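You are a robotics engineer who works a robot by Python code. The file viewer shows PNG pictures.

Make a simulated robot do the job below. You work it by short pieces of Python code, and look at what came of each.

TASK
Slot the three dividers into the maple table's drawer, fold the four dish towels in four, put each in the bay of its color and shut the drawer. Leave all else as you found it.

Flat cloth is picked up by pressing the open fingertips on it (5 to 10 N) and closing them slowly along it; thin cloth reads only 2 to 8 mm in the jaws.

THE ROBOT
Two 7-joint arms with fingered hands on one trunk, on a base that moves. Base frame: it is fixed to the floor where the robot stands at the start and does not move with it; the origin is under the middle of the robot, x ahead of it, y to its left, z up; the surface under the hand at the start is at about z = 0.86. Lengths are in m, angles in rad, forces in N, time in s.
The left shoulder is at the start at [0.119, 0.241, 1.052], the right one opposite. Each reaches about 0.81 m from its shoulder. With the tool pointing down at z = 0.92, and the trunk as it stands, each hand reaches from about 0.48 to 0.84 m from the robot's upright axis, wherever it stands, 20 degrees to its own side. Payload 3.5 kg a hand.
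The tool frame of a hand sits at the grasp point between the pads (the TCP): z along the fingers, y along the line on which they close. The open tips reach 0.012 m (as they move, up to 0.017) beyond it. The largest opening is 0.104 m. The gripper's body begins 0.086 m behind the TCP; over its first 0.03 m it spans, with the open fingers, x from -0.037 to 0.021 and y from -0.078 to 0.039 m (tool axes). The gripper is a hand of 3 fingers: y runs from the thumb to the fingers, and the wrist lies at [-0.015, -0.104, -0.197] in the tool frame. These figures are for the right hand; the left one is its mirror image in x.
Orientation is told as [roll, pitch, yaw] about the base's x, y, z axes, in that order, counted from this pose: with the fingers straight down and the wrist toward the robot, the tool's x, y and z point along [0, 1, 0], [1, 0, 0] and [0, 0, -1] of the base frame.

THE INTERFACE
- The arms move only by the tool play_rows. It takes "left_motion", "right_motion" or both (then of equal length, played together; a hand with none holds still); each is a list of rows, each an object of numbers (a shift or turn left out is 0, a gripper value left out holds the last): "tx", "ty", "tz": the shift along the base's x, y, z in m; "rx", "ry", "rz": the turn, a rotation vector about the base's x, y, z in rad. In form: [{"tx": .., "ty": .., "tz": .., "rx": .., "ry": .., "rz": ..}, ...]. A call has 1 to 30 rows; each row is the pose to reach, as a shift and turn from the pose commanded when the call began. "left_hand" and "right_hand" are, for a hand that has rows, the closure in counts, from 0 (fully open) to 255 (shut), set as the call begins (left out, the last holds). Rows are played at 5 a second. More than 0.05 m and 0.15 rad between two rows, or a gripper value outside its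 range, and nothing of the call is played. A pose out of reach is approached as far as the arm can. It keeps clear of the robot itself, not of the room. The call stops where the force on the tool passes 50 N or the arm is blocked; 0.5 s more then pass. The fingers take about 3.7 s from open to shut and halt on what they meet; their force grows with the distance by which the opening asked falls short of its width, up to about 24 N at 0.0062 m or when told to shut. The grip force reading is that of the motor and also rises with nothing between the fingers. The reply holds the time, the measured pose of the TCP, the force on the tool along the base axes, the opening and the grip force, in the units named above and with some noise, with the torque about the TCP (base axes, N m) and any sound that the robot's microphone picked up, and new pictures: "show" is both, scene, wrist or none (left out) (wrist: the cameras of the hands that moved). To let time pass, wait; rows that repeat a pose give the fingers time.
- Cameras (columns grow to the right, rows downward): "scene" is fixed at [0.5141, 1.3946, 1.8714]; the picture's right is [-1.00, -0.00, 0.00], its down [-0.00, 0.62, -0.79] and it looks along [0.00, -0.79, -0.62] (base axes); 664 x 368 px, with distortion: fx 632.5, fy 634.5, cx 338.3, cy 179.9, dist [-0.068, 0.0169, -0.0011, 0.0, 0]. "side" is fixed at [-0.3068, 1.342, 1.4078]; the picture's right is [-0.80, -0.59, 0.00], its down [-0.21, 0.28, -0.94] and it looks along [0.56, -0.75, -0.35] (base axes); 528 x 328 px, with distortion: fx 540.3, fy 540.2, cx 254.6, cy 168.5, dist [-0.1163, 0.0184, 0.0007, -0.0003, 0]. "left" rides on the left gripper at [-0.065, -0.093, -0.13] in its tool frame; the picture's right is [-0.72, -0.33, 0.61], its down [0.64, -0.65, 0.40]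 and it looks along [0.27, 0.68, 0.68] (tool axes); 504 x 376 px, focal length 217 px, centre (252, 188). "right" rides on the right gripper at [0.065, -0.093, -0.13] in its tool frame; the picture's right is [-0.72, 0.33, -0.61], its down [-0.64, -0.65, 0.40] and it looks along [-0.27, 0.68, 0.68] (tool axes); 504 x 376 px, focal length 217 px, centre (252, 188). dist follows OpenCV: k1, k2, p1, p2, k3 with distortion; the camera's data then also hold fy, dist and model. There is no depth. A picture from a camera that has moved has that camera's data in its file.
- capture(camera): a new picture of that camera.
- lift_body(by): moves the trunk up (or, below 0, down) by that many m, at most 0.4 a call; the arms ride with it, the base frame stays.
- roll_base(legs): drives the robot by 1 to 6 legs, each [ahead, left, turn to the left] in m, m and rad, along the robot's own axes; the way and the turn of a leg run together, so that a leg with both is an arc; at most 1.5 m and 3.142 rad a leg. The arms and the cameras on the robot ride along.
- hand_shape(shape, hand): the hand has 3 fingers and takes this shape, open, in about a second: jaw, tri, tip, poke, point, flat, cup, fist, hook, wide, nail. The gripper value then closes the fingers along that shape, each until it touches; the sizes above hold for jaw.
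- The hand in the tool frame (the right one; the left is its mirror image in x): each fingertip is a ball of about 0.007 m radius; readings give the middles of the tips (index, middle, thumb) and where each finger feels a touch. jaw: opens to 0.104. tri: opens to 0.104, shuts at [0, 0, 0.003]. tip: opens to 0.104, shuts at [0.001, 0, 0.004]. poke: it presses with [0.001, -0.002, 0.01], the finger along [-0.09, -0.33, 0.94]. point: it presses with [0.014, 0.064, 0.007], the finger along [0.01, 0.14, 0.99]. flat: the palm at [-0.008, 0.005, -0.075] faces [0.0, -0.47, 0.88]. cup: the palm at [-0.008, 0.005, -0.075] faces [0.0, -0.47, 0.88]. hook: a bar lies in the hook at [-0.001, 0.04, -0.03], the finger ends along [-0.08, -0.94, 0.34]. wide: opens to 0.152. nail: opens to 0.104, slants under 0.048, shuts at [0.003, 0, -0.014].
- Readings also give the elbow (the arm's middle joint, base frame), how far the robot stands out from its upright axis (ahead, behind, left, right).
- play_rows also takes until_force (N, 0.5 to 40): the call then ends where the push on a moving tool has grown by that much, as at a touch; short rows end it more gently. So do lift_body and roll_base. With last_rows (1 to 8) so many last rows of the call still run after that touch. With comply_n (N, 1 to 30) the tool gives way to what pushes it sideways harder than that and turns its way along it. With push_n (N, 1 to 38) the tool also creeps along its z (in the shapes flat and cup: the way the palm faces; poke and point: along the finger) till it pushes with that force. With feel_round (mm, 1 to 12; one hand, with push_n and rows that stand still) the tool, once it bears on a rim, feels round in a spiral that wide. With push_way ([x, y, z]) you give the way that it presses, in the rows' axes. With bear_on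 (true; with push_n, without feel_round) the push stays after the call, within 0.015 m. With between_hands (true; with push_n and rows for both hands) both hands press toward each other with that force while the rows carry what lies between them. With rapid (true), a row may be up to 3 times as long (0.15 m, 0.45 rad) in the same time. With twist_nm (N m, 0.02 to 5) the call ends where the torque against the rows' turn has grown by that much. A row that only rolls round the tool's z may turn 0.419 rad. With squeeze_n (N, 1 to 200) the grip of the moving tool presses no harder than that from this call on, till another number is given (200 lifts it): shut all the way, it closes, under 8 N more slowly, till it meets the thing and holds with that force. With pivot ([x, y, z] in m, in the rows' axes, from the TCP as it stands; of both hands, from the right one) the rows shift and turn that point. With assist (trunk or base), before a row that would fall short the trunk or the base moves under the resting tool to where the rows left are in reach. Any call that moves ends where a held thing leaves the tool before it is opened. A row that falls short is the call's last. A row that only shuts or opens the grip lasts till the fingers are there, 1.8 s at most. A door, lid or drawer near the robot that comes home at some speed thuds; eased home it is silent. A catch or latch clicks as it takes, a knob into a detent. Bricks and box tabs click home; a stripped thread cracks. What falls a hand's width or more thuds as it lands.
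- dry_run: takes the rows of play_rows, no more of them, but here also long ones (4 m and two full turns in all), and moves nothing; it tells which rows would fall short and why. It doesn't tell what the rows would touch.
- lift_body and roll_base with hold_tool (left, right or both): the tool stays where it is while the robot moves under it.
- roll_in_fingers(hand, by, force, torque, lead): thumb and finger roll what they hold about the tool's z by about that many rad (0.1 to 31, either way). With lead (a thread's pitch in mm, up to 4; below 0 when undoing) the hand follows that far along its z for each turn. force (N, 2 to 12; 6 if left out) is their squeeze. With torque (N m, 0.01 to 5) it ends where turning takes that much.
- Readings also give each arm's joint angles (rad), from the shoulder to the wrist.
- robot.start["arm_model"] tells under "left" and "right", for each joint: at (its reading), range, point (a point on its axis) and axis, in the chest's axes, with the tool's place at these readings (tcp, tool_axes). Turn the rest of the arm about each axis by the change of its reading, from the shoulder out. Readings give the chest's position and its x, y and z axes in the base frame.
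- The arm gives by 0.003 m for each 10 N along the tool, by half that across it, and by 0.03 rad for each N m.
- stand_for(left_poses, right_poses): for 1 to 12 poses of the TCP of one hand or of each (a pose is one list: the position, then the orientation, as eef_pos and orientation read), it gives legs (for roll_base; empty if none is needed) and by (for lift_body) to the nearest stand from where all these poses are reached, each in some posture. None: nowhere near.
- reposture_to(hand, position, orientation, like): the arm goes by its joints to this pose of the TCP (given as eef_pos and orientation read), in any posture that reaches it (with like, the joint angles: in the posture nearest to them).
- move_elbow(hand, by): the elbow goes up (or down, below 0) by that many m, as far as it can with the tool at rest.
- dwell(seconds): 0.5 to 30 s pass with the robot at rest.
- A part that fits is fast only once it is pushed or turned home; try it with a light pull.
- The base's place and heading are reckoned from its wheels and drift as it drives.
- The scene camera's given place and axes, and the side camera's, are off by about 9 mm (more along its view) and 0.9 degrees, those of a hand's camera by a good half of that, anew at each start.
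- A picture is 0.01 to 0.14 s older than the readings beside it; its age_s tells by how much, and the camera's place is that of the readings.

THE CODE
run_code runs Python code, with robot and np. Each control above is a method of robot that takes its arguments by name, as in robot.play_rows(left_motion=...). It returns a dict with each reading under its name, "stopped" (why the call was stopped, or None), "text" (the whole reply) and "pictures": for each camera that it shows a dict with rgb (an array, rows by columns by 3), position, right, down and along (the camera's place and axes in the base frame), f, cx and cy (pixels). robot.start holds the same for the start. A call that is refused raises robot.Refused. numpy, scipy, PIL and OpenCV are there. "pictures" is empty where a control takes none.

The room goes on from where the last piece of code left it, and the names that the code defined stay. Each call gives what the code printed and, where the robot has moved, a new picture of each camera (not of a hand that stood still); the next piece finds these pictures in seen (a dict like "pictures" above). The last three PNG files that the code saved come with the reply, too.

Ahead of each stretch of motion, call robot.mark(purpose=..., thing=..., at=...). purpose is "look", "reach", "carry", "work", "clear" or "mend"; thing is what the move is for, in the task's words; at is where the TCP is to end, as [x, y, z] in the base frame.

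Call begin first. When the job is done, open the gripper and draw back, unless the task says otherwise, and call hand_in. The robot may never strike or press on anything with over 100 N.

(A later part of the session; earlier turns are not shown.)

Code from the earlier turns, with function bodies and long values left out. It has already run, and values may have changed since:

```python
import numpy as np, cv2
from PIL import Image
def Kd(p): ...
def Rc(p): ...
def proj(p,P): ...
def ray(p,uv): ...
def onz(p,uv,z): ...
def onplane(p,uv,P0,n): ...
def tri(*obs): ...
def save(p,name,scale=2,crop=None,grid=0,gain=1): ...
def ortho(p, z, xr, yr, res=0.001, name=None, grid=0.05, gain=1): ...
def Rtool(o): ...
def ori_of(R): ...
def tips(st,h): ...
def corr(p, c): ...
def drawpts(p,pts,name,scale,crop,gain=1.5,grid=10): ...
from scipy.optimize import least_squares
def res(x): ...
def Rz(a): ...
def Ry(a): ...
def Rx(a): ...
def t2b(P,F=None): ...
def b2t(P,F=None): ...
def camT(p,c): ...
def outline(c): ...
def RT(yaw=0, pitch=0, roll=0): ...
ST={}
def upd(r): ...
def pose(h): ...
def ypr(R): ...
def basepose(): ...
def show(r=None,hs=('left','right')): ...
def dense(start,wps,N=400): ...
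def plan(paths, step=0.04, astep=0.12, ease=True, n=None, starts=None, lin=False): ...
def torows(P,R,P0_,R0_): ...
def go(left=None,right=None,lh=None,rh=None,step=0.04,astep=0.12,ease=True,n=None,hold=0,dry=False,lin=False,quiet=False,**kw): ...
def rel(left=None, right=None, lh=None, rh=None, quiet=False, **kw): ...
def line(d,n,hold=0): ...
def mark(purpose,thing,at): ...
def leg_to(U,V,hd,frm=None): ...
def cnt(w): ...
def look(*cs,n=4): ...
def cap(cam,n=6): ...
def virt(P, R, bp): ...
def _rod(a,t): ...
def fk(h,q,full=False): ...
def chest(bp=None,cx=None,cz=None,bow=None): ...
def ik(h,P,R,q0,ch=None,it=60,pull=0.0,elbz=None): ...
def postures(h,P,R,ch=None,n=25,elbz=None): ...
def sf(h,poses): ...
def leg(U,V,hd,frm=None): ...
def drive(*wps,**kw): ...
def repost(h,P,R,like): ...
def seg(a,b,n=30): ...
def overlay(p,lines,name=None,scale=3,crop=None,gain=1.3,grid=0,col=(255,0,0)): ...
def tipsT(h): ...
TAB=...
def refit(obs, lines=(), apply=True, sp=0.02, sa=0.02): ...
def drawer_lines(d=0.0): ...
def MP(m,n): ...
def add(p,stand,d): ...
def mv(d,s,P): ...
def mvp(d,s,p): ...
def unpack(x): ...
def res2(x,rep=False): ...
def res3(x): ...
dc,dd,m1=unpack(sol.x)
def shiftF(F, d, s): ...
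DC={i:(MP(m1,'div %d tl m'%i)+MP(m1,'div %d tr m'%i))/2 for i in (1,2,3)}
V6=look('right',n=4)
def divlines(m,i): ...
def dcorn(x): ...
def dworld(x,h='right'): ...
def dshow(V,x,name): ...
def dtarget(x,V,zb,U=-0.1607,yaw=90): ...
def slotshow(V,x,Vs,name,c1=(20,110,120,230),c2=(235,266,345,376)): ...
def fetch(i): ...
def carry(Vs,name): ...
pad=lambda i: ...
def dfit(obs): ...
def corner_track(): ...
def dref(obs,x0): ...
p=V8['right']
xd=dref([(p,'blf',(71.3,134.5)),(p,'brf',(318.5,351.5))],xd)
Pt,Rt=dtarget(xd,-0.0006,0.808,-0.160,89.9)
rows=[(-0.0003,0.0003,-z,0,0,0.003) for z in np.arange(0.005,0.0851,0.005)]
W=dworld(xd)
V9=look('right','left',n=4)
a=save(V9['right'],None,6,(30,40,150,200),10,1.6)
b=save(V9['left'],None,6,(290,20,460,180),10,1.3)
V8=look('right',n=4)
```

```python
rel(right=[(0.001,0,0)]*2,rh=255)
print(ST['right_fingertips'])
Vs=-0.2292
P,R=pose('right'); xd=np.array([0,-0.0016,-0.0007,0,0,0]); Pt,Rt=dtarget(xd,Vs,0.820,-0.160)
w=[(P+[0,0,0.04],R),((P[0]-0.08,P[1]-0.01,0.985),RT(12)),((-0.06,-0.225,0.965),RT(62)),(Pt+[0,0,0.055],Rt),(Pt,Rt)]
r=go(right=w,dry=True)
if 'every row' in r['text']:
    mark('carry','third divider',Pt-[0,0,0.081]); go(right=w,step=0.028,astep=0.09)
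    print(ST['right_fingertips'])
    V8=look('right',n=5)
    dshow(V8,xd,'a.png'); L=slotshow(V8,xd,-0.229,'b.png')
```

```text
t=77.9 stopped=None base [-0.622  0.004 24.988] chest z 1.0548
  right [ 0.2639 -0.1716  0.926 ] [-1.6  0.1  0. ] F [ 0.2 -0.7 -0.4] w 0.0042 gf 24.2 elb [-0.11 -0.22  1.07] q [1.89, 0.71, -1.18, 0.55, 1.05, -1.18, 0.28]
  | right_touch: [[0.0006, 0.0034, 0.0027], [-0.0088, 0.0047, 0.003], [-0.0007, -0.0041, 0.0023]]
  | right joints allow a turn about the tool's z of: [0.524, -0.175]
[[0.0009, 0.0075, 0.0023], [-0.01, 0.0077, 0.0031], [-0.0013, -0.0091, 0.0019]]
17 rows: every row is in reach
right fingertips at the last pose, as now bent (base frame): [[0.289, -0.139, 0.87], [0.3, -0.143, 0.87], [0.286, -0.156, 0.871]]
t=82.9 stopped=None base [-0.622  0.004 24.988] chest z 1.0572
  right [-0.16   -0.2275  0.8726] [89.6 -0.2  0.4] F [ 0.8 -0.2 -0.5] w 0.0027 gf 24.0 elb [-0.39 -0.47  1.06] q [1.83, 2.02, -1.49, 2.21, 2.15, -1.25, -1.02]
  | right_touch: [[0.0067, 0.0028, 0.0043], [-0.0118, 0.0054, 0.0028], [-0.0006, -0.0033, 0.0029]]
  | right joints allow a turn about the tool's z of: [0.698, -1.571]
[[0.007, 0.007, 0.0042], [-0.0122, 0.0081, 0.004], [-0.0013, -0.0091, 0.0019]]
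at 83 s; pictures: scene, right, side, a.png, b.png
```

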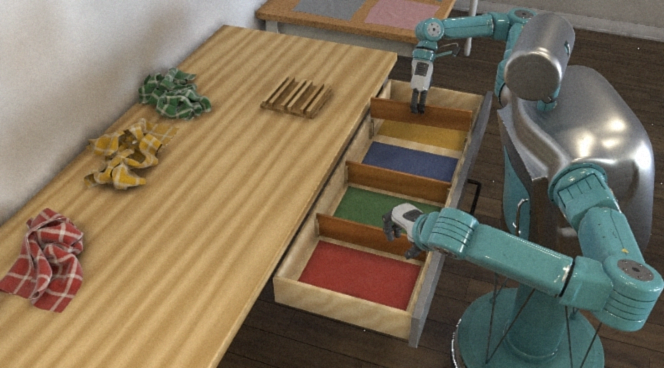

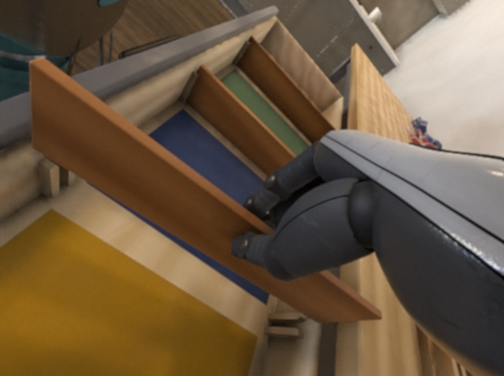

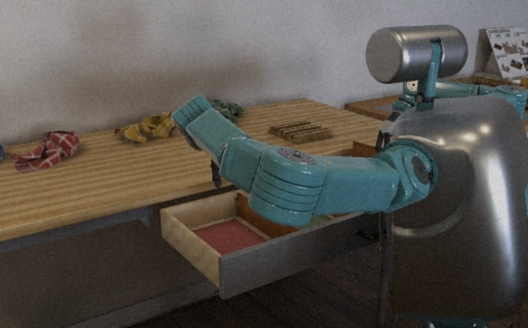

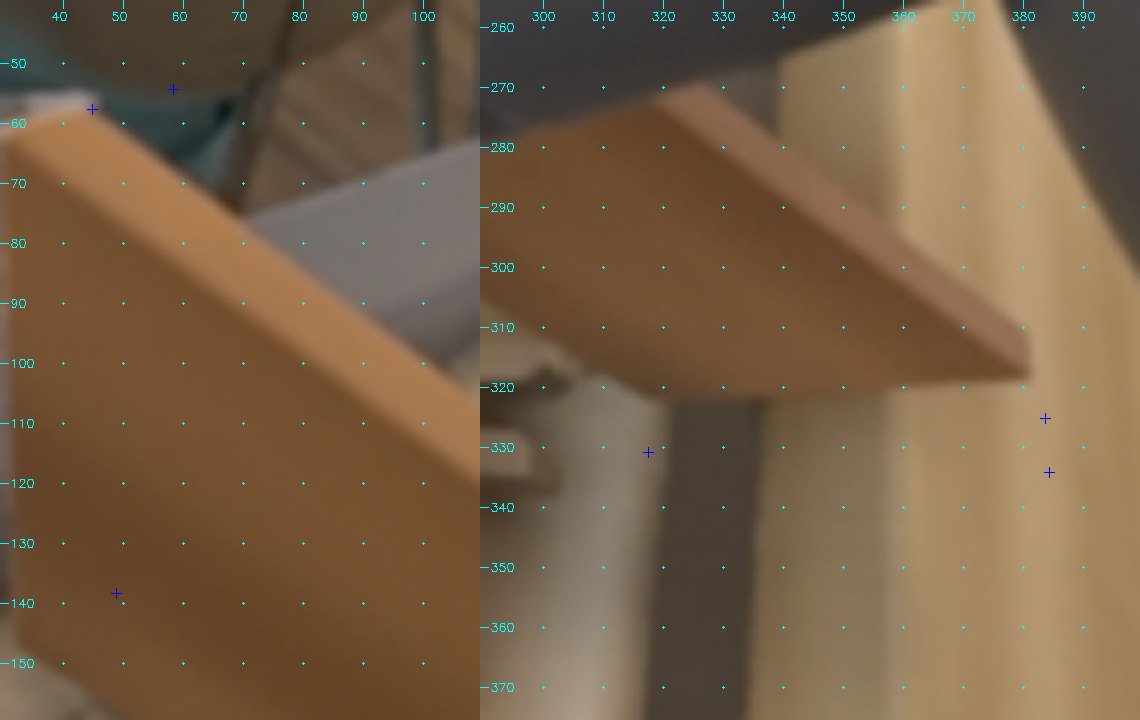

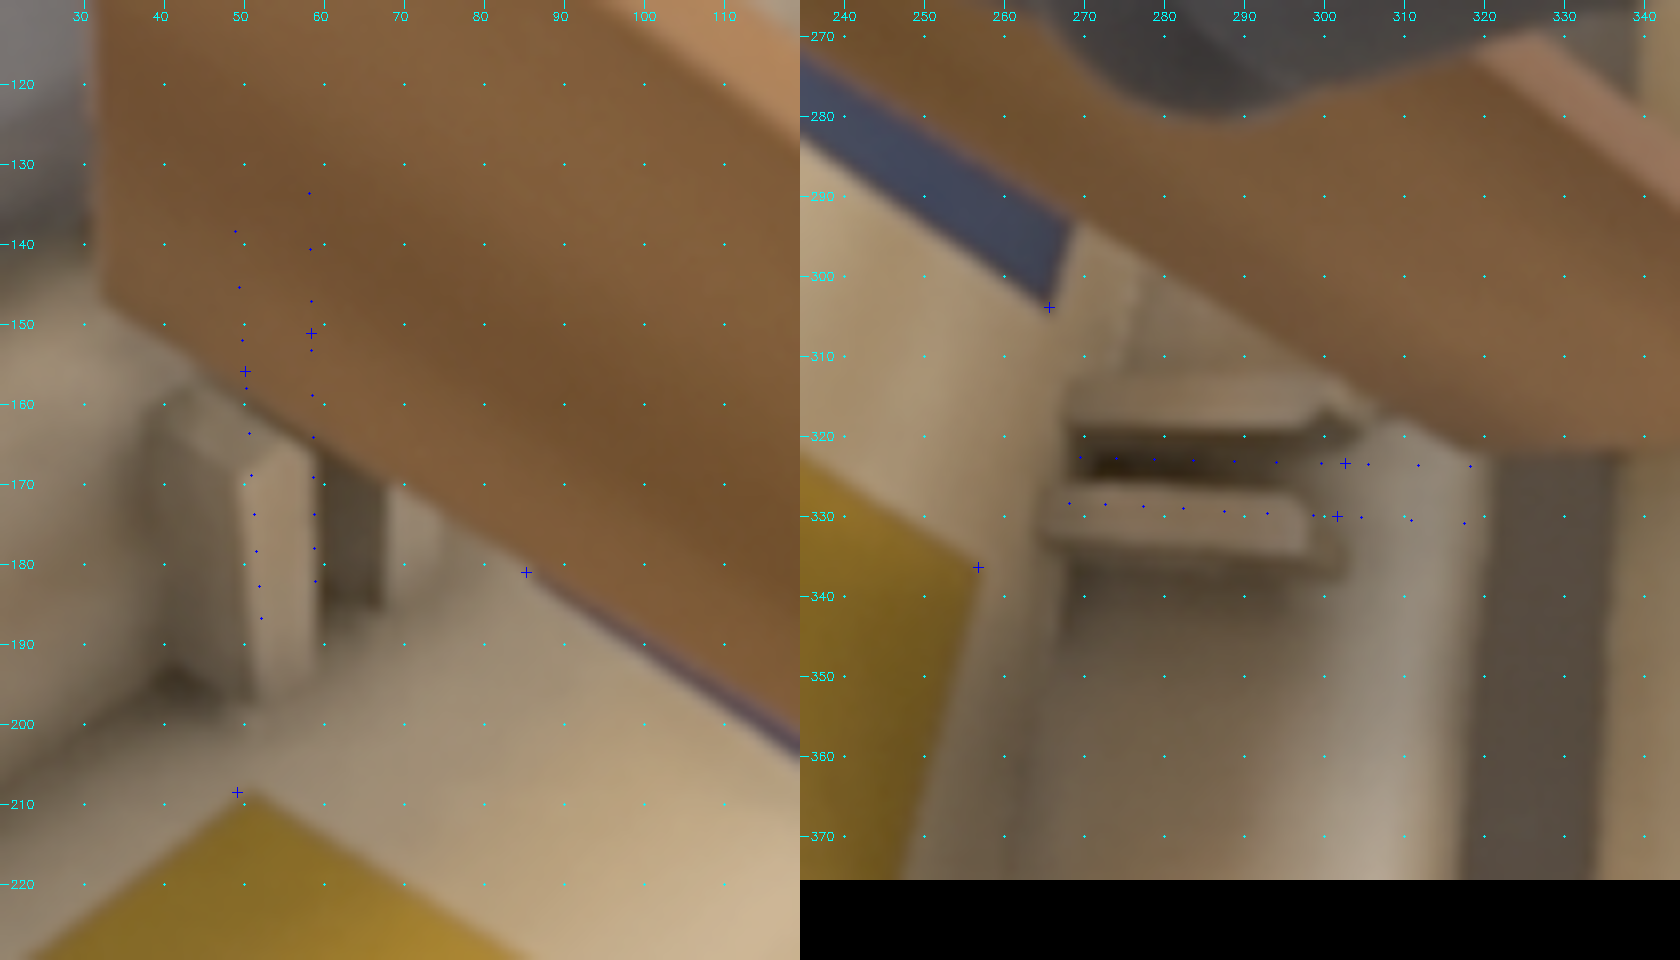

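```python
p=V8['right']
xd=dfit([(p,'tlf',(30,62)),(p,'tlk',(44,57.5)),(p,'blf',(32,147)),(p,'brf',(318,322.3)),(p,'trf',(381.3,319)),(p,'trk',(380.7,310.7))])
for n,uv in [('y fl',(50.5,208)),('b br',(265.7,304.5)),('y bl',(256.7,336.3)),('f rib1 in',(59.3,193.3)),('f rib2 in',(67.3,186)),('b in+',(267,318.3)),('b in-',(265.5,326))]:
    print(n,onz(p,uv,0.7385))
Pt,Rt=dtarget(xd,-0.2292,0.811,-0.160,89.85); print(Pt,ypr(Rt))
go(right=[(Pt,Rt)],n=5,hold=1)
print(ST['right_fingertips'])
V8=look('right',n=5)
W=dworld(xd); print({k:W[k] for k in('blm','brm')})
L=slotshow(V8,xd,-0.229,'a.png',(5,110,105,230),(235,266,345,376))
```

```text
in hand [-0.0012 -0.0009 -0.0009  0.0547  0.0132 -0.0739] res [ 0.  -0.6 -0.1  0.4  0.2  0.5 -1.1 -0.2  1.1  0.1 -0.4  0. ]
y fl [-0.2939 -0.248   0.7385]
b br [-0.0268 -0.2096  0.7385]
y bl [-0.0273 -0.249   0.7385]
f rib1 in [-0.2997 -0.233   0.7385]
f rib2 in [-0.3008 -0.2232  0.7385]
b in+ [-0.0187 -0.224   0.7385]
b in- [-0.018  -0.2332  0.7385]
[-0.1612 -0.2284  0.8631] [85.6343  3.161  -0.6414]
t=84.2 stopped=None base [-0.622  0.004 24.988] chest z 1.0572
  right [-0.1614 -0.2283  0.8629] [86.   3.2 -1. ] F [ 0.6 -0.1 -1.3] w 0.0029 gf 23.9 elb [-0.41 -0.47  1.05] q [1.83, 2.09, -1.55, 2.23, 2.17, -1.16, -1.06]
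  | right_touch: [[0.006, 0.0032, 0.0038], [-0.0118, 0.0036, 0.0029], [-0.0001, -0.0033, 0.003]]
  | right joints allow a turn about the tool's z of: [0.698, -1.92]
[[0.0064, 0.0071, 0.0047], [-0.0122, 0.0081, 0.004], [-0.0013, -0.0091, 0.0019]]
{'blm': array([-0.3077, -0.2296,  0.8099]), 'brm': array([-0.0122, -0.2285,  0.8116])}
at 84 s; pictures: scene, right, side, a.png
```

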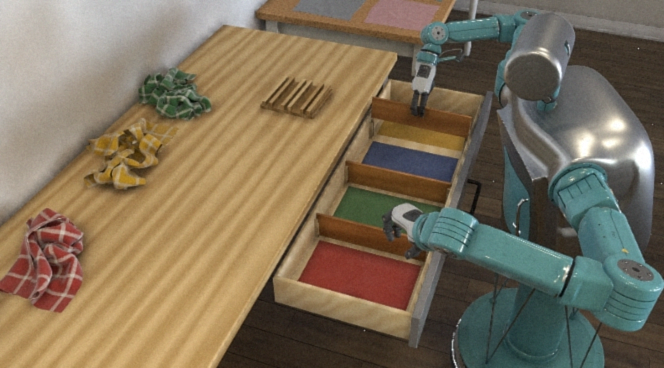

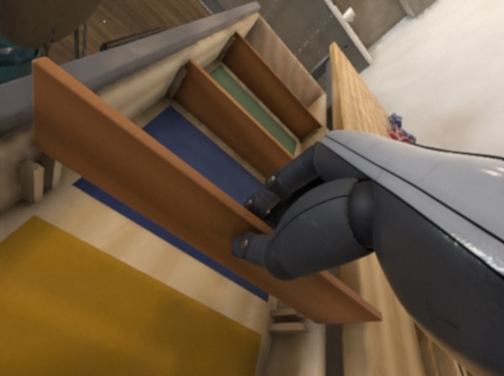

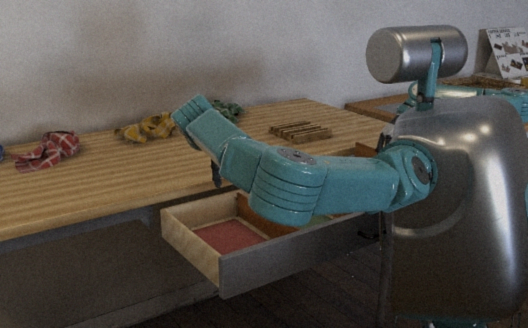

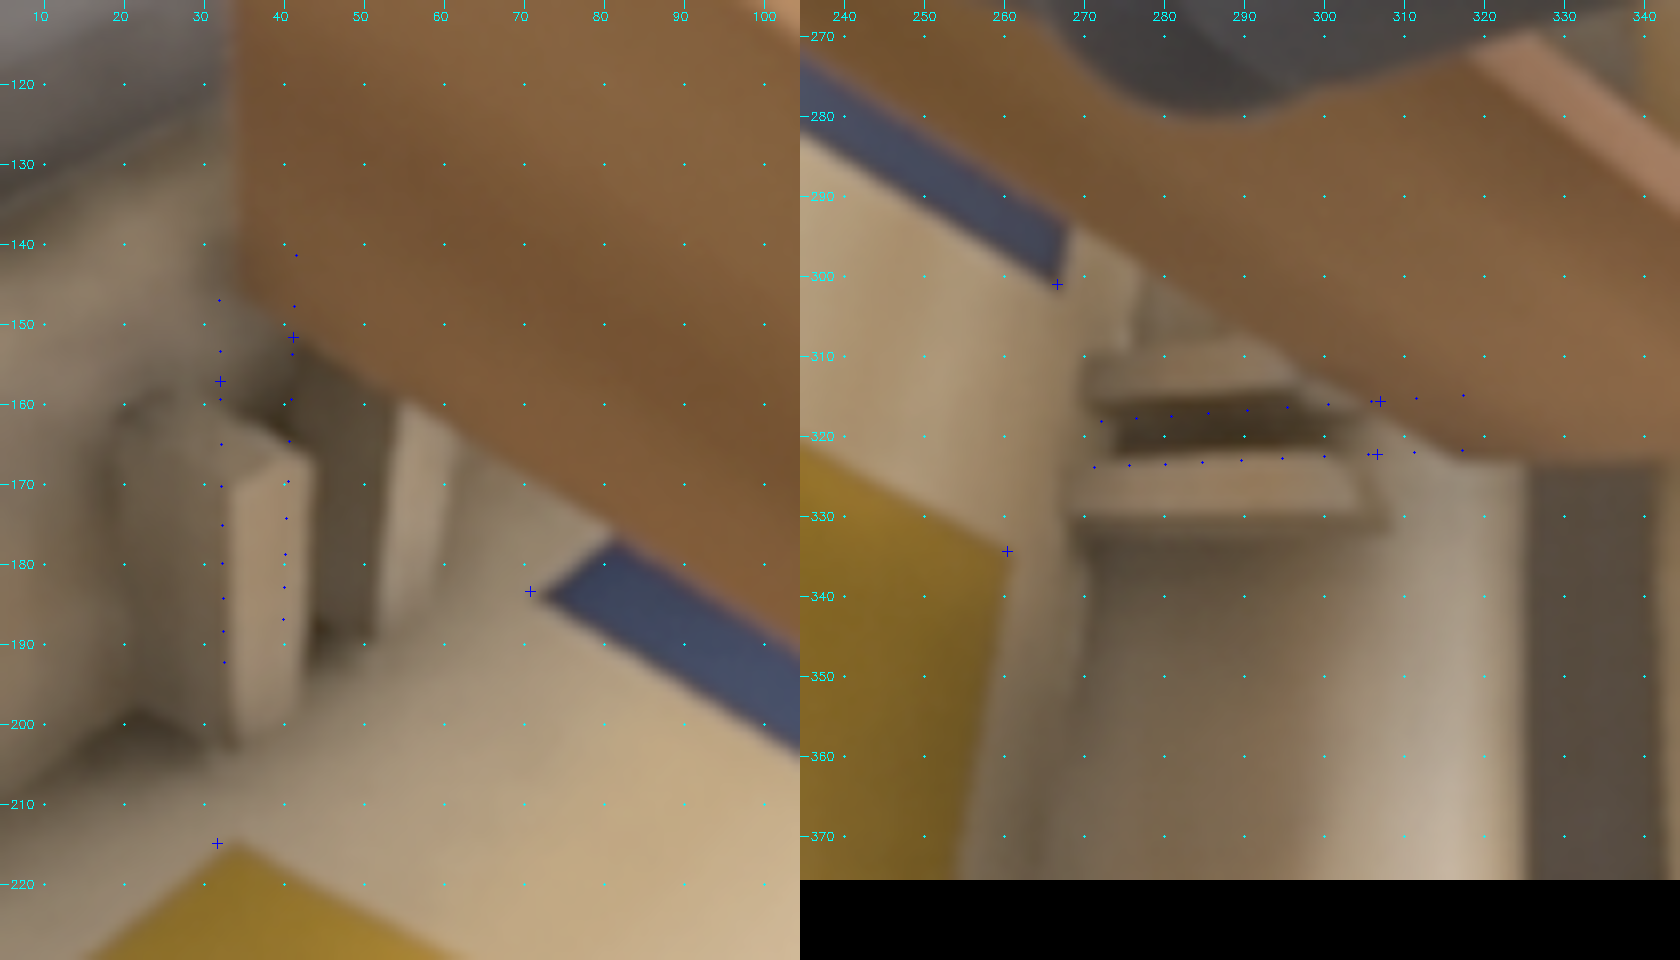

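```python
rows=[(0.0,0.0004,-z) for z in np.arange(0.005,0.0901,0.005)]
rel(right=rows,until_force=8)
W=dworld(xd); print({k:W[k] for k in('blm','brm')})
V9=look('right','left',n=4)
a=save(V9['right'],None,6,(0,40,120,200),10,1.6); b=save(V9['left'],None,6,(310,0,480,160),10,1.3)
Image.fromarray(np.hstack([a,b])).save('a.png')
```

```text
t=88.0 stopped=stopped in row 17 (right hand): the force on the tool changed by as much as was asked; the commanded pose now lies on the row's line, as far along as the tool got base [-0.622  0.004 24.988] chest z 1.0562
  right [-0.1609 -0.2274  0.7925] [85.8  3.3 -1.3] F [ 0.7 -1.9 -0.1] w 0.0027 gf 24.0 elb [-0.4  -0.47  1.05] q [1.8, 2.06, -1.79, 2.2, 2.09, -0.96, -1.2]
  | right_touch: [[0.0066, 0.0028, 0.0032], [-0.0123, 0.0038, 0.0046], [0.0001, -0.0054, 0.0033]]
  | right joints allow a turn about the tool's z of: [0.698, -2.967]
  | stopped in row 17 (right hand): the force on the tool changed by as much as was asked; the commanded pose now lies on the row's line, as far along as the tool got
{'blm': array([-0.3068, -0.228 ,  0.7386]), 'brm': array([-0.0113, -0.2283,  0.7422])}
at 88 s; pictures: scene, right, side, a.png
```

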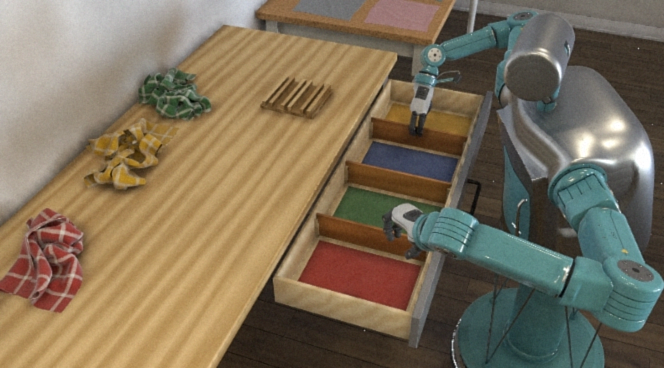

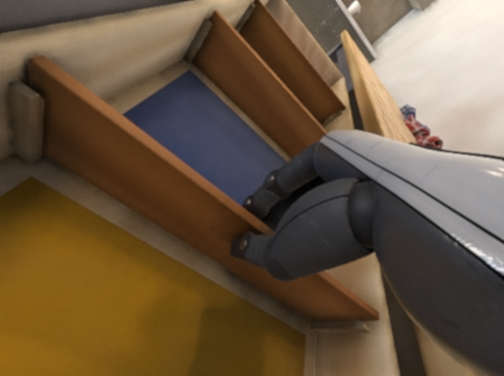

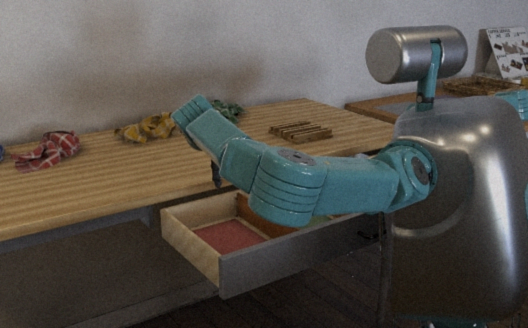

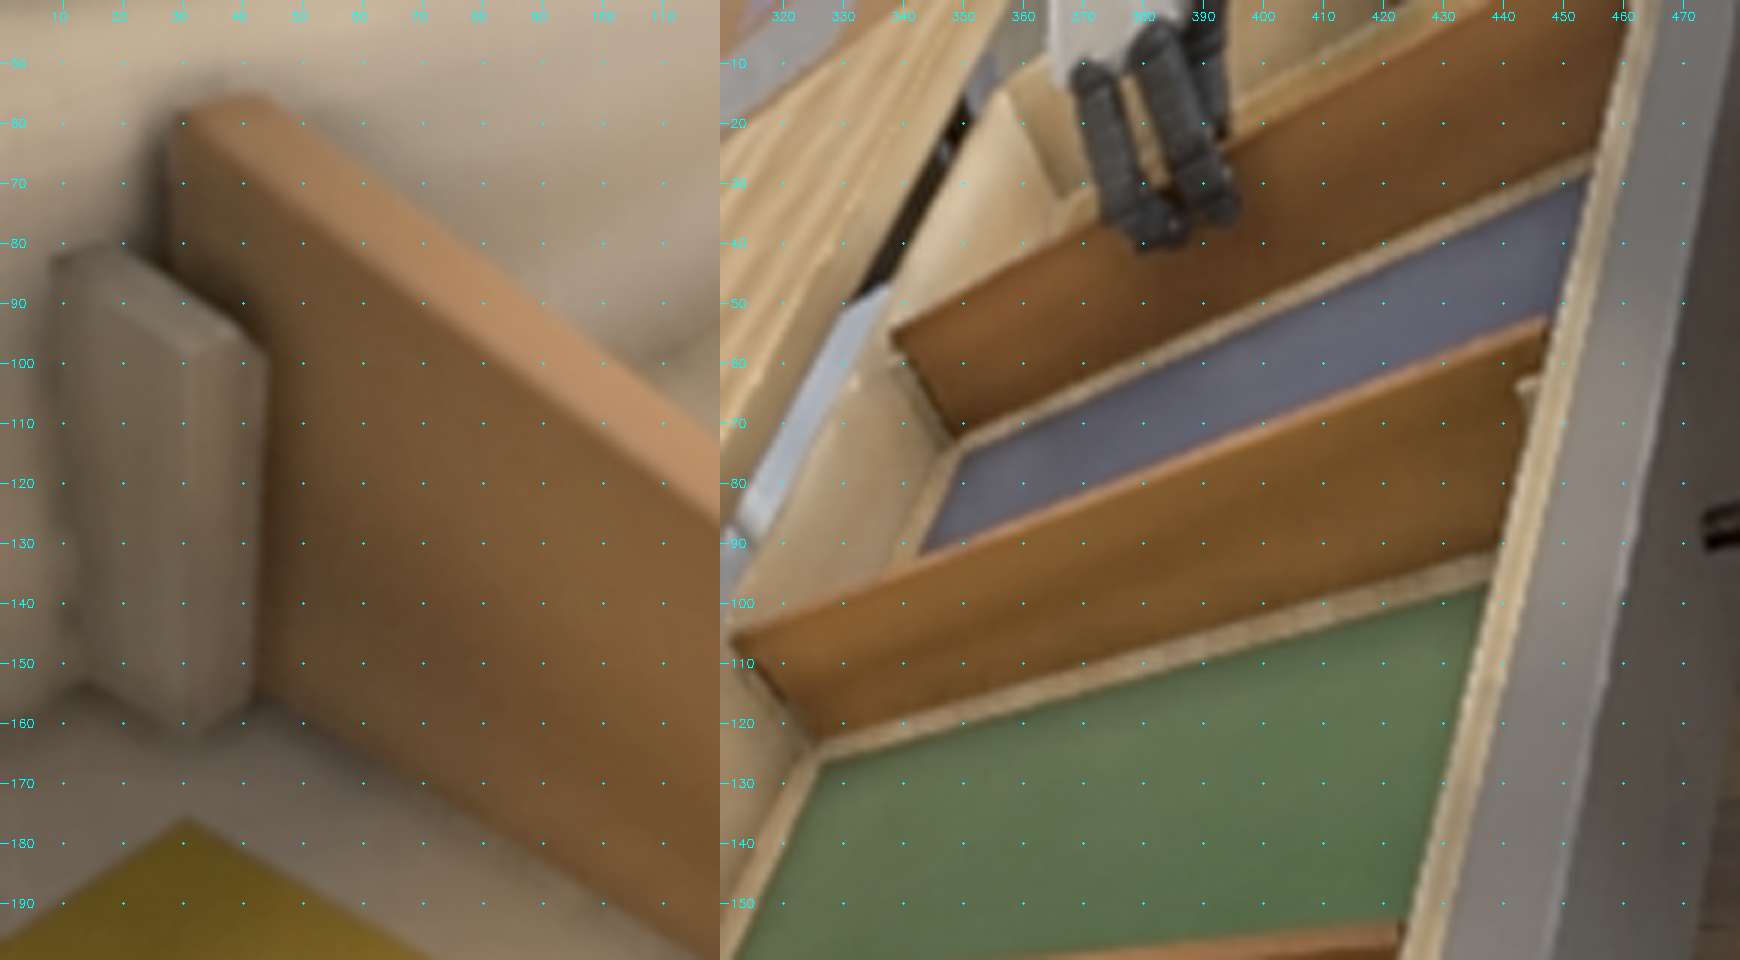

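```python
mark('clear','third divider',pose('right')[0]+[0,0,0.07])
rel(right=[(0,0,0.0),(0,0,0.0),(0,0,0.001)],rh=cnt(0.026),quiet=True)
print(ST['right_grip_width'],pose('right')[0])
P,R=pose('right')
w=[(P+[0,0,0.05],R),((-0.27,-0.255,0.875),RT(78,20)),((-0.375,-0.27,0.86),RT(65,38)),((-0.385,-0.27,0.79),RT(62,42))]
w2=[((-0.36,-0.27,0.785),RT(60,44)),((-0.2,-0.27,0.775),RT(35,52)),((-0.035,-0.27,0.77),RT(20,55))]
r=go(right=w+w2,dry=True)
V9=look('right','left','scene',n=4)
```

```text
0.0254 [-0.161  -0.2276  0.7925]
20 rows: right hand would fall short: row 5, 6, 7, 8, 9, 10, 11, 12, 13, 14, 15, 16, 17, 18, 19, 20 (row 5: joint 2, 5 at its end (1 is at the shoulder); short by 0.017 m and 0.035 rad; another posture of the arm reaches the last pose; with assist the robot looks for a place from which the rows are in reach)
right fingertips at the last pose, as now bent (base frame): [[0.406, -0.222, 0.785], [0.406, -0.239, 0.785], [0.382, -0.229, 0.752]]
at 90 s; pictures: scene, right, side
```

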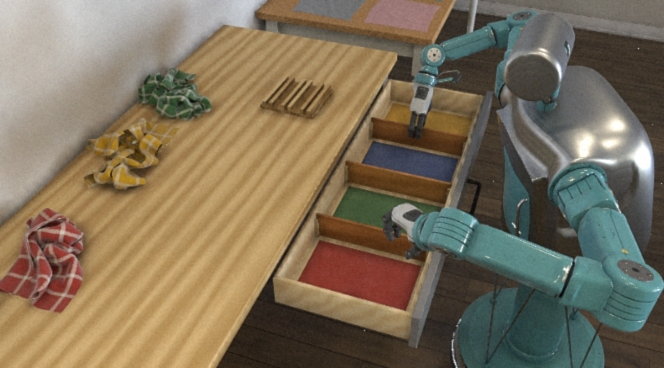

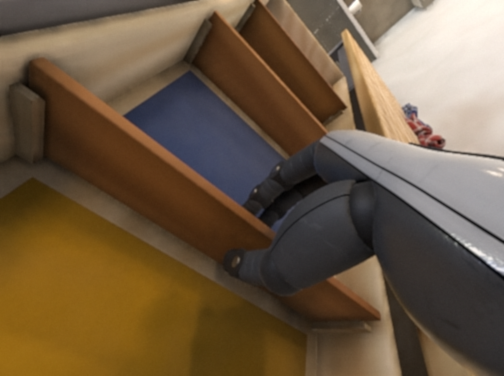

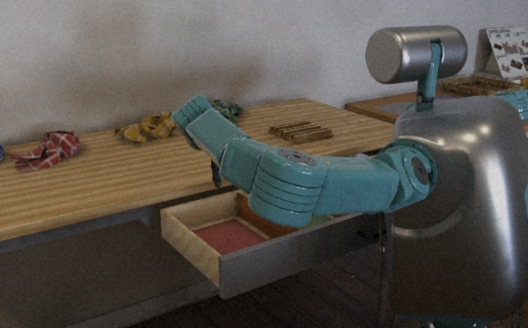

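```python
P,R=pose('right')
w=[(P+[0,0,0.05],R),((-0.12,-0.15,0.95),RT(62,8)),((-0.03,-0.0,1.06),RT(35,15))]
r=go(right=w,dry=True)
Pl,Rl=(-0.385,0.40,0.92),RT(-30,52)
for o in postures('left',Pl,Rl): print(o[0].round(2),o[2].round(2),round(o[3],2))
q=np.array([0.7,1.2,-1.0,2.2,-0.8,-0.9,1.0])
for P_,R_ in [(Pl,Rl),((-0.375,0.32,0.79),RT(-20,58)),((-0.2,0.32,0.775),RT(-10,58)),((-0.03,0.32,0.77),RT(0,58)),((-0.1,0.32,0.95),RT(10,35)),((-0.1,0.42,1.05),RT(15,15))]:
    q,e,el,m=ik('left',P_,R_,q,None,60,0.15); print(P_,q.round(2),round(e,4),el.round(2),round(m,2))
```

```text
11 rows: every row is in reach
right fingertips at the last pose, as now bent (base frame): [[0.503, 0.036, 1.062], [0.507, 0.02, 1.062], [0.466, 0.02, 1.052]]
[-0.41  0.74  0.79  2.36 -0.83  0.9   2.04] [-0.81  0.42  0.88] 0.15
[-0.1   0.48  0.79  2.36  2.06 -1.22 -0.85] [-0.75  0.38  0.8 ] 0.15
[ 0.92  2.   -1.3   2.36 -2.47 -0.79 -2.61] [-0.78  0.5   1.14] 0.15
[ 1.18  1.98 -1.49  2.36  0.53  0.72  0.68] [-0.8   0.5   1.11] 0.15
(-0.385, 0.4, 0.92) [-0.29  2.53 -0.78  2.36 -1.9  -1.58  3.  ] 0.024 [-0.56  0.5   1.24] 0.0
(-0.375, 0.32, 0.79) [-1.15  2.03  0.04  2.32 -1.8  -1.34  2.49] 0.0264 [-0.6   0.57  1.04] 0.0
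(-0.2, 0.32, 0.775) [-1.15  2.57  0.36  2.1  -1.07 -1.54  2.54] 0.0737 [-0.44  0.52  1.06] 0.0
(-0.03, 0.32, 0.77) [-1.15  2.57  0.72  1.7  -0.72 -1.32  2.53] 0.25 [-0.44  0.51  1.07] 0.0
(-0.1, 0.32, 0.95) [-0.88  2.52  1.12  2.19  0.36 -1.13  1.82] 0.0 [-0.46  0.51  1.14] 0.04
(-0.1, 0.42, 1.05) [-0.61  2.44  1.19  1.74  1.36 -0.97  1.01] 0.0 [-0.51  0.51  1.2 ] 0.12
at 90 s; pictures: scene, side
```

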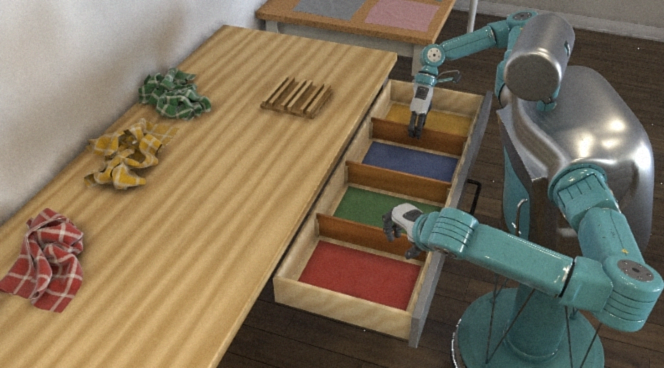

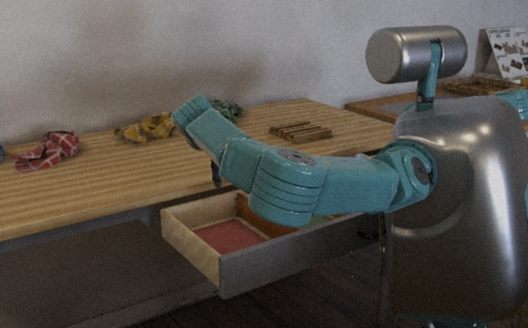

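```python
P,R=pose('right')
for Vp,yw in [(0.2,90),(0.28,90),(0.28,80)]:
    w=[(P+[0,0,0.05],R),((-0.2,0.0,0.88),RT(yw,5)),((-0.33,Vp-0.03,0.875),RT(yw,8)),((-0.375,Vp,0.85),RT(yw,10)),((-0.375,Vp,0.795),RT(yw,10))]
    w2=[((-0.2,Vp-0.03,0.785),RT(60,25)),((-0.045,Vp-0.05,0.775),RT(25,52))]
    r=go(right=w+w2,left=[((-0.29,0.56,1.05),RT(-10,15))],dry=True)
```

```text
30 rows: right hand would fall short: row 8, 9, 10, 11, 12, 13, 14, 15, 16, 17, 18, 19, 20, 21, 22, 23, 24, 25, 26 (row 8: joint 4 at its end (1 is at the shoulder); short by 0.021 m and 0.0 rad; another posture of the arm reaches the last pose; with assist the robot looks for a place from which the rows are in reach)
left fingertips at the last pose, as now bent (base frame): [[0.44, 0.623, 1.052], [0.448, 0.638, 1.052], [0.402, 0.651, 1.041]]
right fingertips at the last pose, as now bent (base frame): [[0.534, 0.179, 0.789], [0.536, 0.162, 0.789], [0.509, 0.171, 0.757]]
32 rows: right hand would fall short: row 8, 9, 10, 16, 17, 18, 19, 20, 21 (row 8: joint 4 at its end (1 is at the shoulder); short by 0.021 m and 0.0 rad; another posture of the arm reaches the last pose; with assist the robot looks for a place from which the rows are in reach)
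left fingertips at the last pose, as now bent (base frame): [[0.44, 0.623, 1.052], [0.448, 0.638, 1.052], [0.402, 0.651, 1.041]]
right fingertips at the last pose, as now bent (base frame): [[0.56, 0.255, 0.789], [0.562, 0.238, 0.789], [0.535, 0.246, 0.757]]
32 rows: right hand would fall short: row 7, 8, 9, 10, 11, 12, 13, 14, 15, 16, 17, 18, 19, 20, 21, 22, 23, 24, 25, 26, 27 (row 7: joint 4 at its end (1 is at the shoulder); short by 0.047 m and 0.017 rad; another posture of the arm reaches the last pose; with assist the robot looks for a place from which the rows are in reach)
left fingertips at the last pose, as now bent (base frame): [[0.44, 0.623, 1.052], [0.448, 0.638, 1.052], [0.402, 0.651, 1.041]]
right fingertips at the last pose, as now bent (base frame): [[0.56, 0.255, 0.789], [0.562, 0.238, 0.789], [0.535, 0.246, 0.757]]
at 90 s; pictures: scene, side
```

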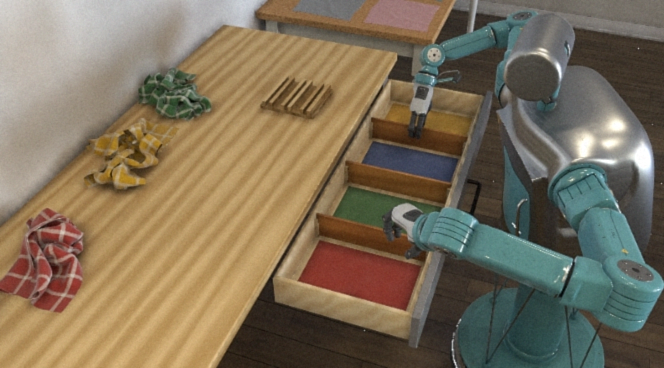

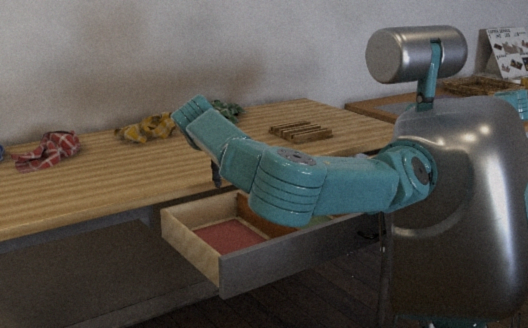

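```python
P,R=pose('right')
w=[(P+[0,0,0.05],R),((-0.125,-0.13,0.915),RT(62,12)),((-0.085,0.02,0.93),RT(25,42))]
r=go(right=w,dry=True)
if 'every row' in r['text']:
    mark('clear','third divider',w[-1][0]); go(right=w,rh=255)
    mark('reach','drawer',(-0.36,-0.12,0.785)); drive((-0.85,0.10,0))
    V10=look('right','left','scene',n=4)
    overlay(V10['right'],TAB+drawer_lines(),'a.png',2.5,None,1.2,20)
```

```text
13 rows: right hand would fall short: row 7, 8, 9, 10, 11, 12, 13 (row 7: joint 4 at its end (1 is at the shoulder); short by 0.015 m and 0.07 rad; the last pose is in reach with the trunk moved by 0.1 m; with assist the robot looks for a place from which the rows are in reach)
right fingertips at the last pose, as now bent (base frame): [[0.456, 0.07, 0.941], [0.458, 0.053, 0.941], [0.426, 0.061, 0.914]]
at 90 s; pictures: scene, side
```

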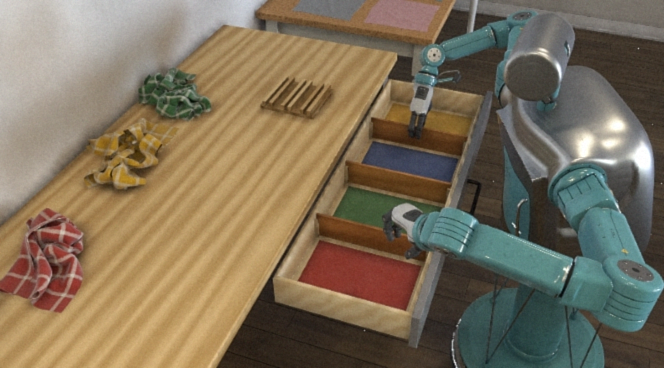

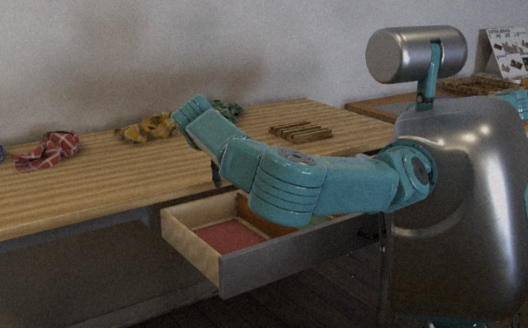

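```python
P,R=pose('right')
w=[(P+[0,0,0.05],R),((-0.105,-0.13,0.915),RT(66,10)),((-0.02,0.05,0.93),RT(30,38))]
r=go(right=w,dry=True)
if 'every row' in r['text']:
    mark('clear','third divider',w[-1][0]); go(right=w)
    mark('reach','drawer',(-0.36,-0.12,0.785)); drive((-0.86,0.10,0))
    V10=look('right','left','scene',n=4)
    overlay(V10['right'],TAB+drawer_lines(),'a.png',2.5,None,1.2,20)
```

```text
13 rows: every row is in reach
right fingertips at the last pose, as now bent (base frame): [[0.527, 0.078, 0.94], [0.53, 0.062, 0.94], [0.496, 0.066, 0.915]]
t=92.9 stopped=None base [-0.622  0.004 24.988] chest z 1.0561
  right [-0.0201  0.05    0.931 ] [30.  38.1  0. ] F [-1.4 -1.4 -2.5] w 0.0254 gf 0.0 elb [-0.17 -0.34  1.02] q [1.62, 1.14, -1.45, 2.47, 0.16, -1.25, 1.46]
  | right joints allow a turn about the tool's z of: [1.396, -0.873]
t=95.0 stopped=None base [-0.852  0.098 -0.05 ] chest z 1.0561
  left [-0.3548  0.3522  0.9944] [-64.8  15.1   0.1] F [-0.2  0.9 -0.3] w 0.0323 gf 0.0 elb [-0.65  0.62  1.12] q [-0.32, 1.85, 0.81, 1.94, -0.72, 0.92, 2.4]
  right [-0.2844 -0.1129  0.9309] [ 5.1 38.1 -0.1] F [-1.7  0.  -2.6] w 0.0254 gf 0.0 elb [-0.58 -0.41  1.02] q [1.62, 1.15, -1.45, 2.47, 0.16, -1.25, 1.46]
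at 95 s; pictures: scene, right, left, side, a.png
```

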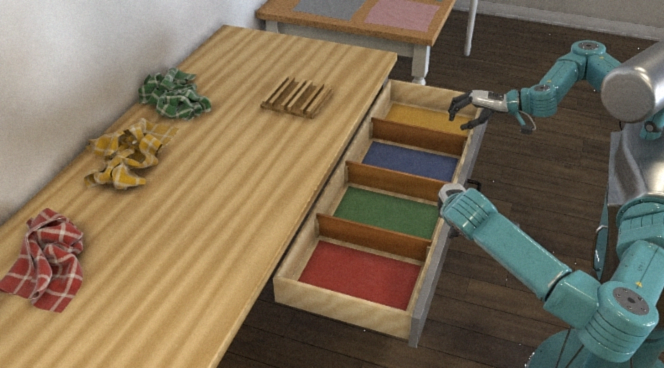

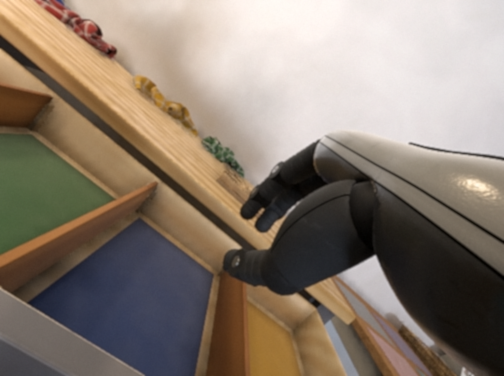

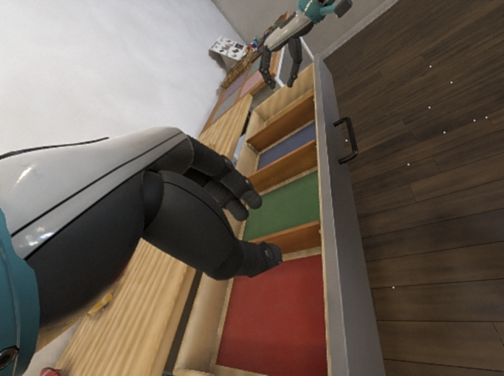

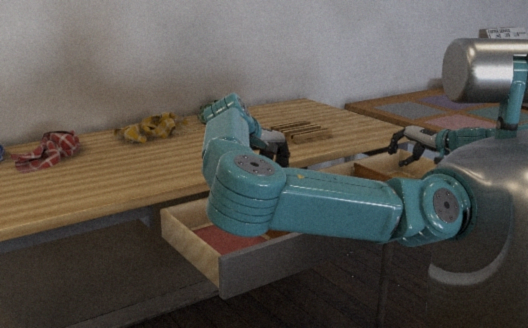

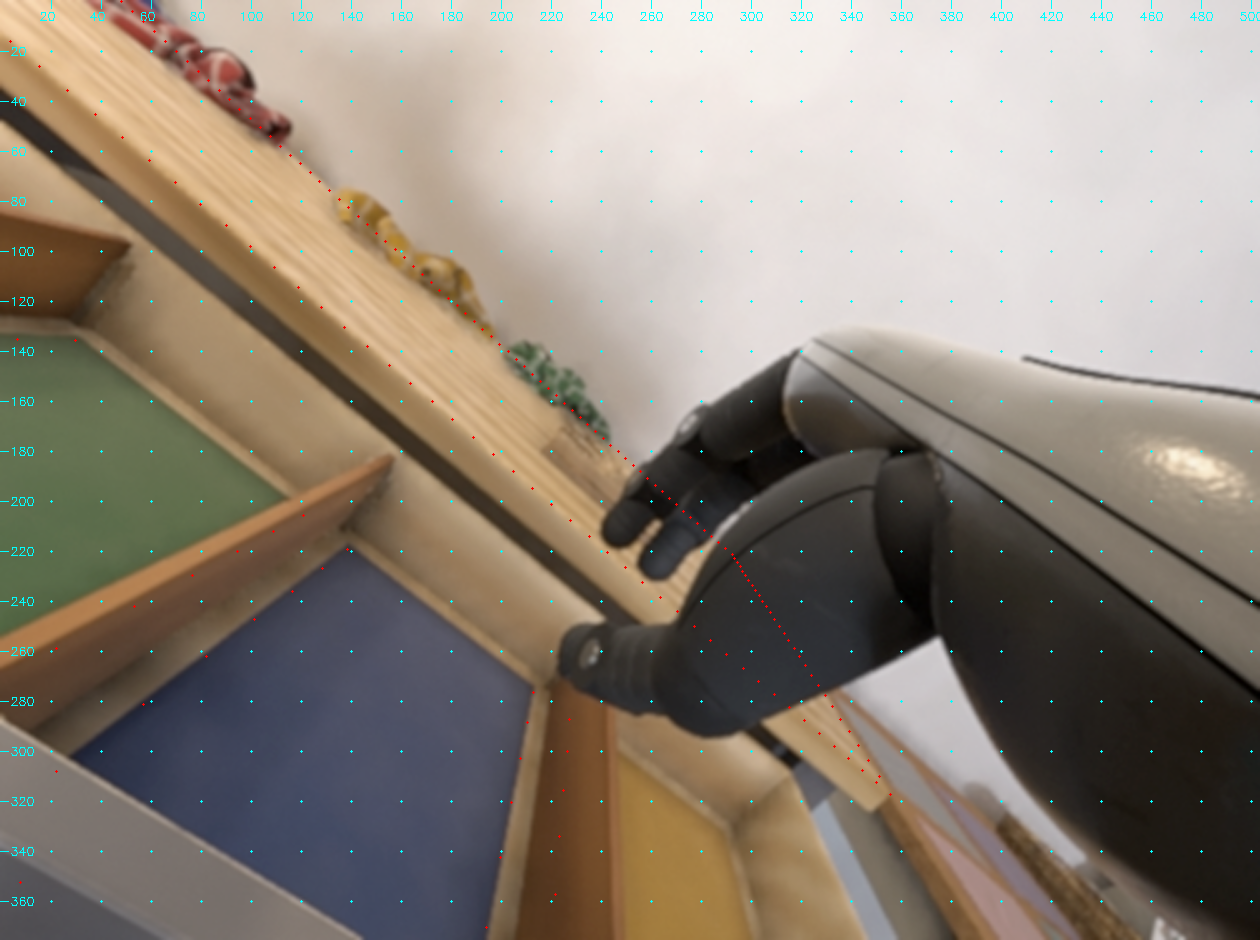

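```python
p=V10['right']
refit([(p,MP(m1,'lin g bl'),(31.5,133)),(p,MP(m1,'lin b bl'),(138.7,217.7)),(p,MP(m1,'lin b br'),(213.3,273.5)),(p,MP(m1,'tab f'),(355,317))])
w=[((-0.365,-0.125,0.86),RT(3,48)),((-0.385,-0.13,0.79),RT(0,55)),((-0.362,-0.13,0.766),RT(0,55))]
w2=[((-0.03,-0.13,0.766),RT(0,55))]
r=go(right=w+w2,dry=True)
if 'every row' in r['text']:
    mark('reach','drawer',w[-1][0]); go(right=w,rh=255,step=0.035)
    mark('work','drawer',w2[-1][0])
    s=[0.006,0.014,0.026,0.042,0.062,0.084,0.108,0.132,0.156,0.18,0.204,0.228,0.25,0.27,0.288,0.303,0.315,0.324,0.33,0.332]
    rel(right=[(x,0,0) for x in s])
```

```text
drift [-0.0033 -0.0015 -0.0015] res px [-0.3  0.6  0.4 -1.2 -0.1 -0.1  0.2  0.1]
15 rows: right hand would fall short: row 1, 2, 3, 4, 5, 6 (row 1: joint 4 at its end (1 is at the shoulder); short by 0.012 m and 0.017 rad; another posture of the arm reaches the last pose; with assist the robot looks for a place from which the rows are in reach)
right fingertips at the last pose, as now bent (base frame): [[0.463, -0.095, 0.78], [0.457, -0.111, 0.78], [0.438, -0.093, 0.747]]
at 95 s; pictures: scene, side
```

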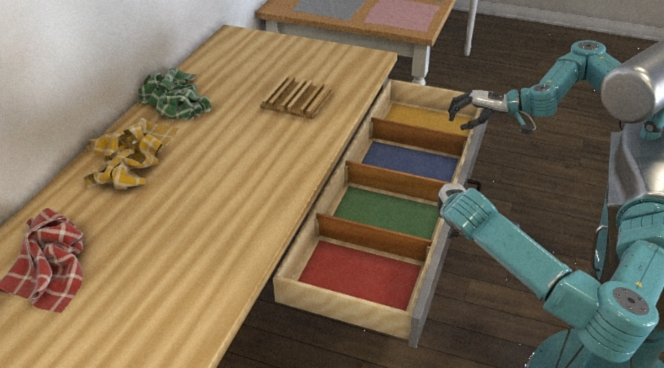

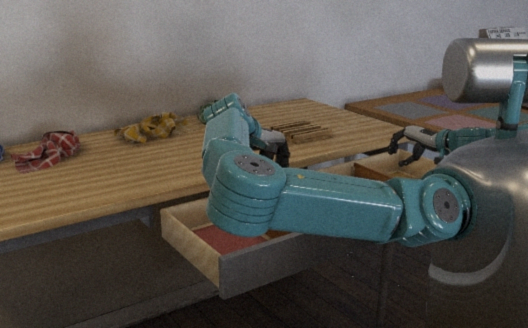

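```python
w=[((-0.325,-0.125,0.895),RT(22,46)),((-0.375,-0.135,0.85),RT(28,55)),((-0.383,-0.135,0.79),RT(14,56)),((-0.362,-0.135,0.766),RT(5,56))]
w2=[((-0.03,-0.135,0.766),RT(5,56))]
r=go(right=w+w2,dry=True)
if 'every row' in r['text']:
    mark('reach','drawer',w[-1][0]); r=go(right=w,rh=255,step=0.035)
    if not r['stopped']:
        mark('work','drawer',w2[-1][0])
        s=[0.006,0.014,0.026,0.042,0.062,0.084,0.108,0.132,0.156,0.18,0.204,0.228,0.25,0.27,0.288,0.303,0.315,0.324,0.33,0.332]
        rel(right=[(x,0,0) for x in s])
```

```text
20 rows: every row is in reach
right fingertips at the last pose, as now bent (base frame): [[0.461, -0.099, 0.78], [0.457, -0.115, 0.78], [0.436, -0.099, 0.747]]
t=98.0 stopped=None base [-0.855  0.097 -0.253] chest z 1.0552
  right [-0.3614 -0.1355  0.7658] [ 5.1 55.7  0.1] F [-1.7 -0.6 -3. ] w 0.0 gf 3.3 elb [-0.64 -0.41  0.92] q [0.94, 1.13, -1.71, 2.26, -1.15, -1.33, 2.01]
  | right joints allow a turn about the tool's z of: [2.618, -1.396]
t=102.3 stopped=None base [-0.855  0.097 -0.253] chest z 1.0563
  right [-0.0303 -0.1353  0.7666] [ 5.  55.7  0.2] F [-6.7  0.7 -3.2] w 0.0 gf 2.8 elb [-0.49 -0.25  0.91] q [1.34, 0.46, -1.52, 0.87, -1.13, -0.59, 2.52]
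  | right_touch: [-, [-0.0118, 0.0207, 0.0003], -]
  | right joints allow a turn about the tool's z of: [2.094, -0.524]
at 102 s; pictures: scene, right, side
```

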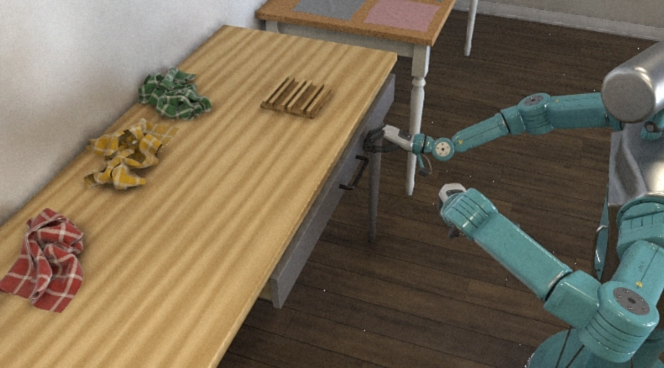

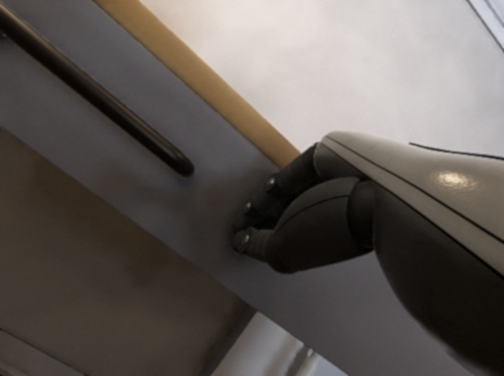

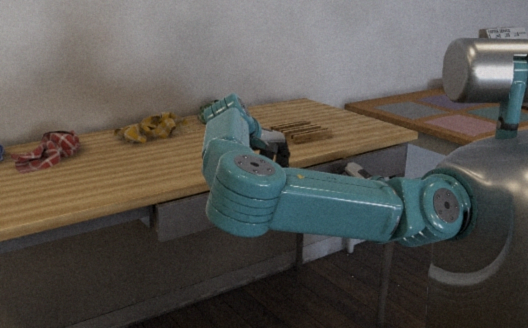

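```python
V11=look('scene','side',n=12)
a=save(V11['scene'],None,11,(130,60,220,125),10,1.3); b=save(V6['right'],None,6,(175,0,305,119),10,1.3)
H=max(a.shape[0],b.shape[0]); pad=lambda i:np.pad(i,((0,H-i.shape[0]),(0,0),(0,0)))
Image.fromarray(np.hstack([pad(a),pad(b)])).save('a.png')
a=save(V11['scene'],None,9,(78,110,188,195),10,1.1); b=save(V11['scene'],None,7,(0,200,95,320),10,1.2)
H=max(a.shape[0],b.shape[0]); Image.fromarray(np.hstack([pad(a),pad(b)])).save('b.png')
ortho(V11['scene'],0.865,(-0.1,0.7),(-0.6,0.95),0.001,'c.png',0.05,1.1);
```

```text
at 102 s; pictures: a.png, b.png, c.png
```

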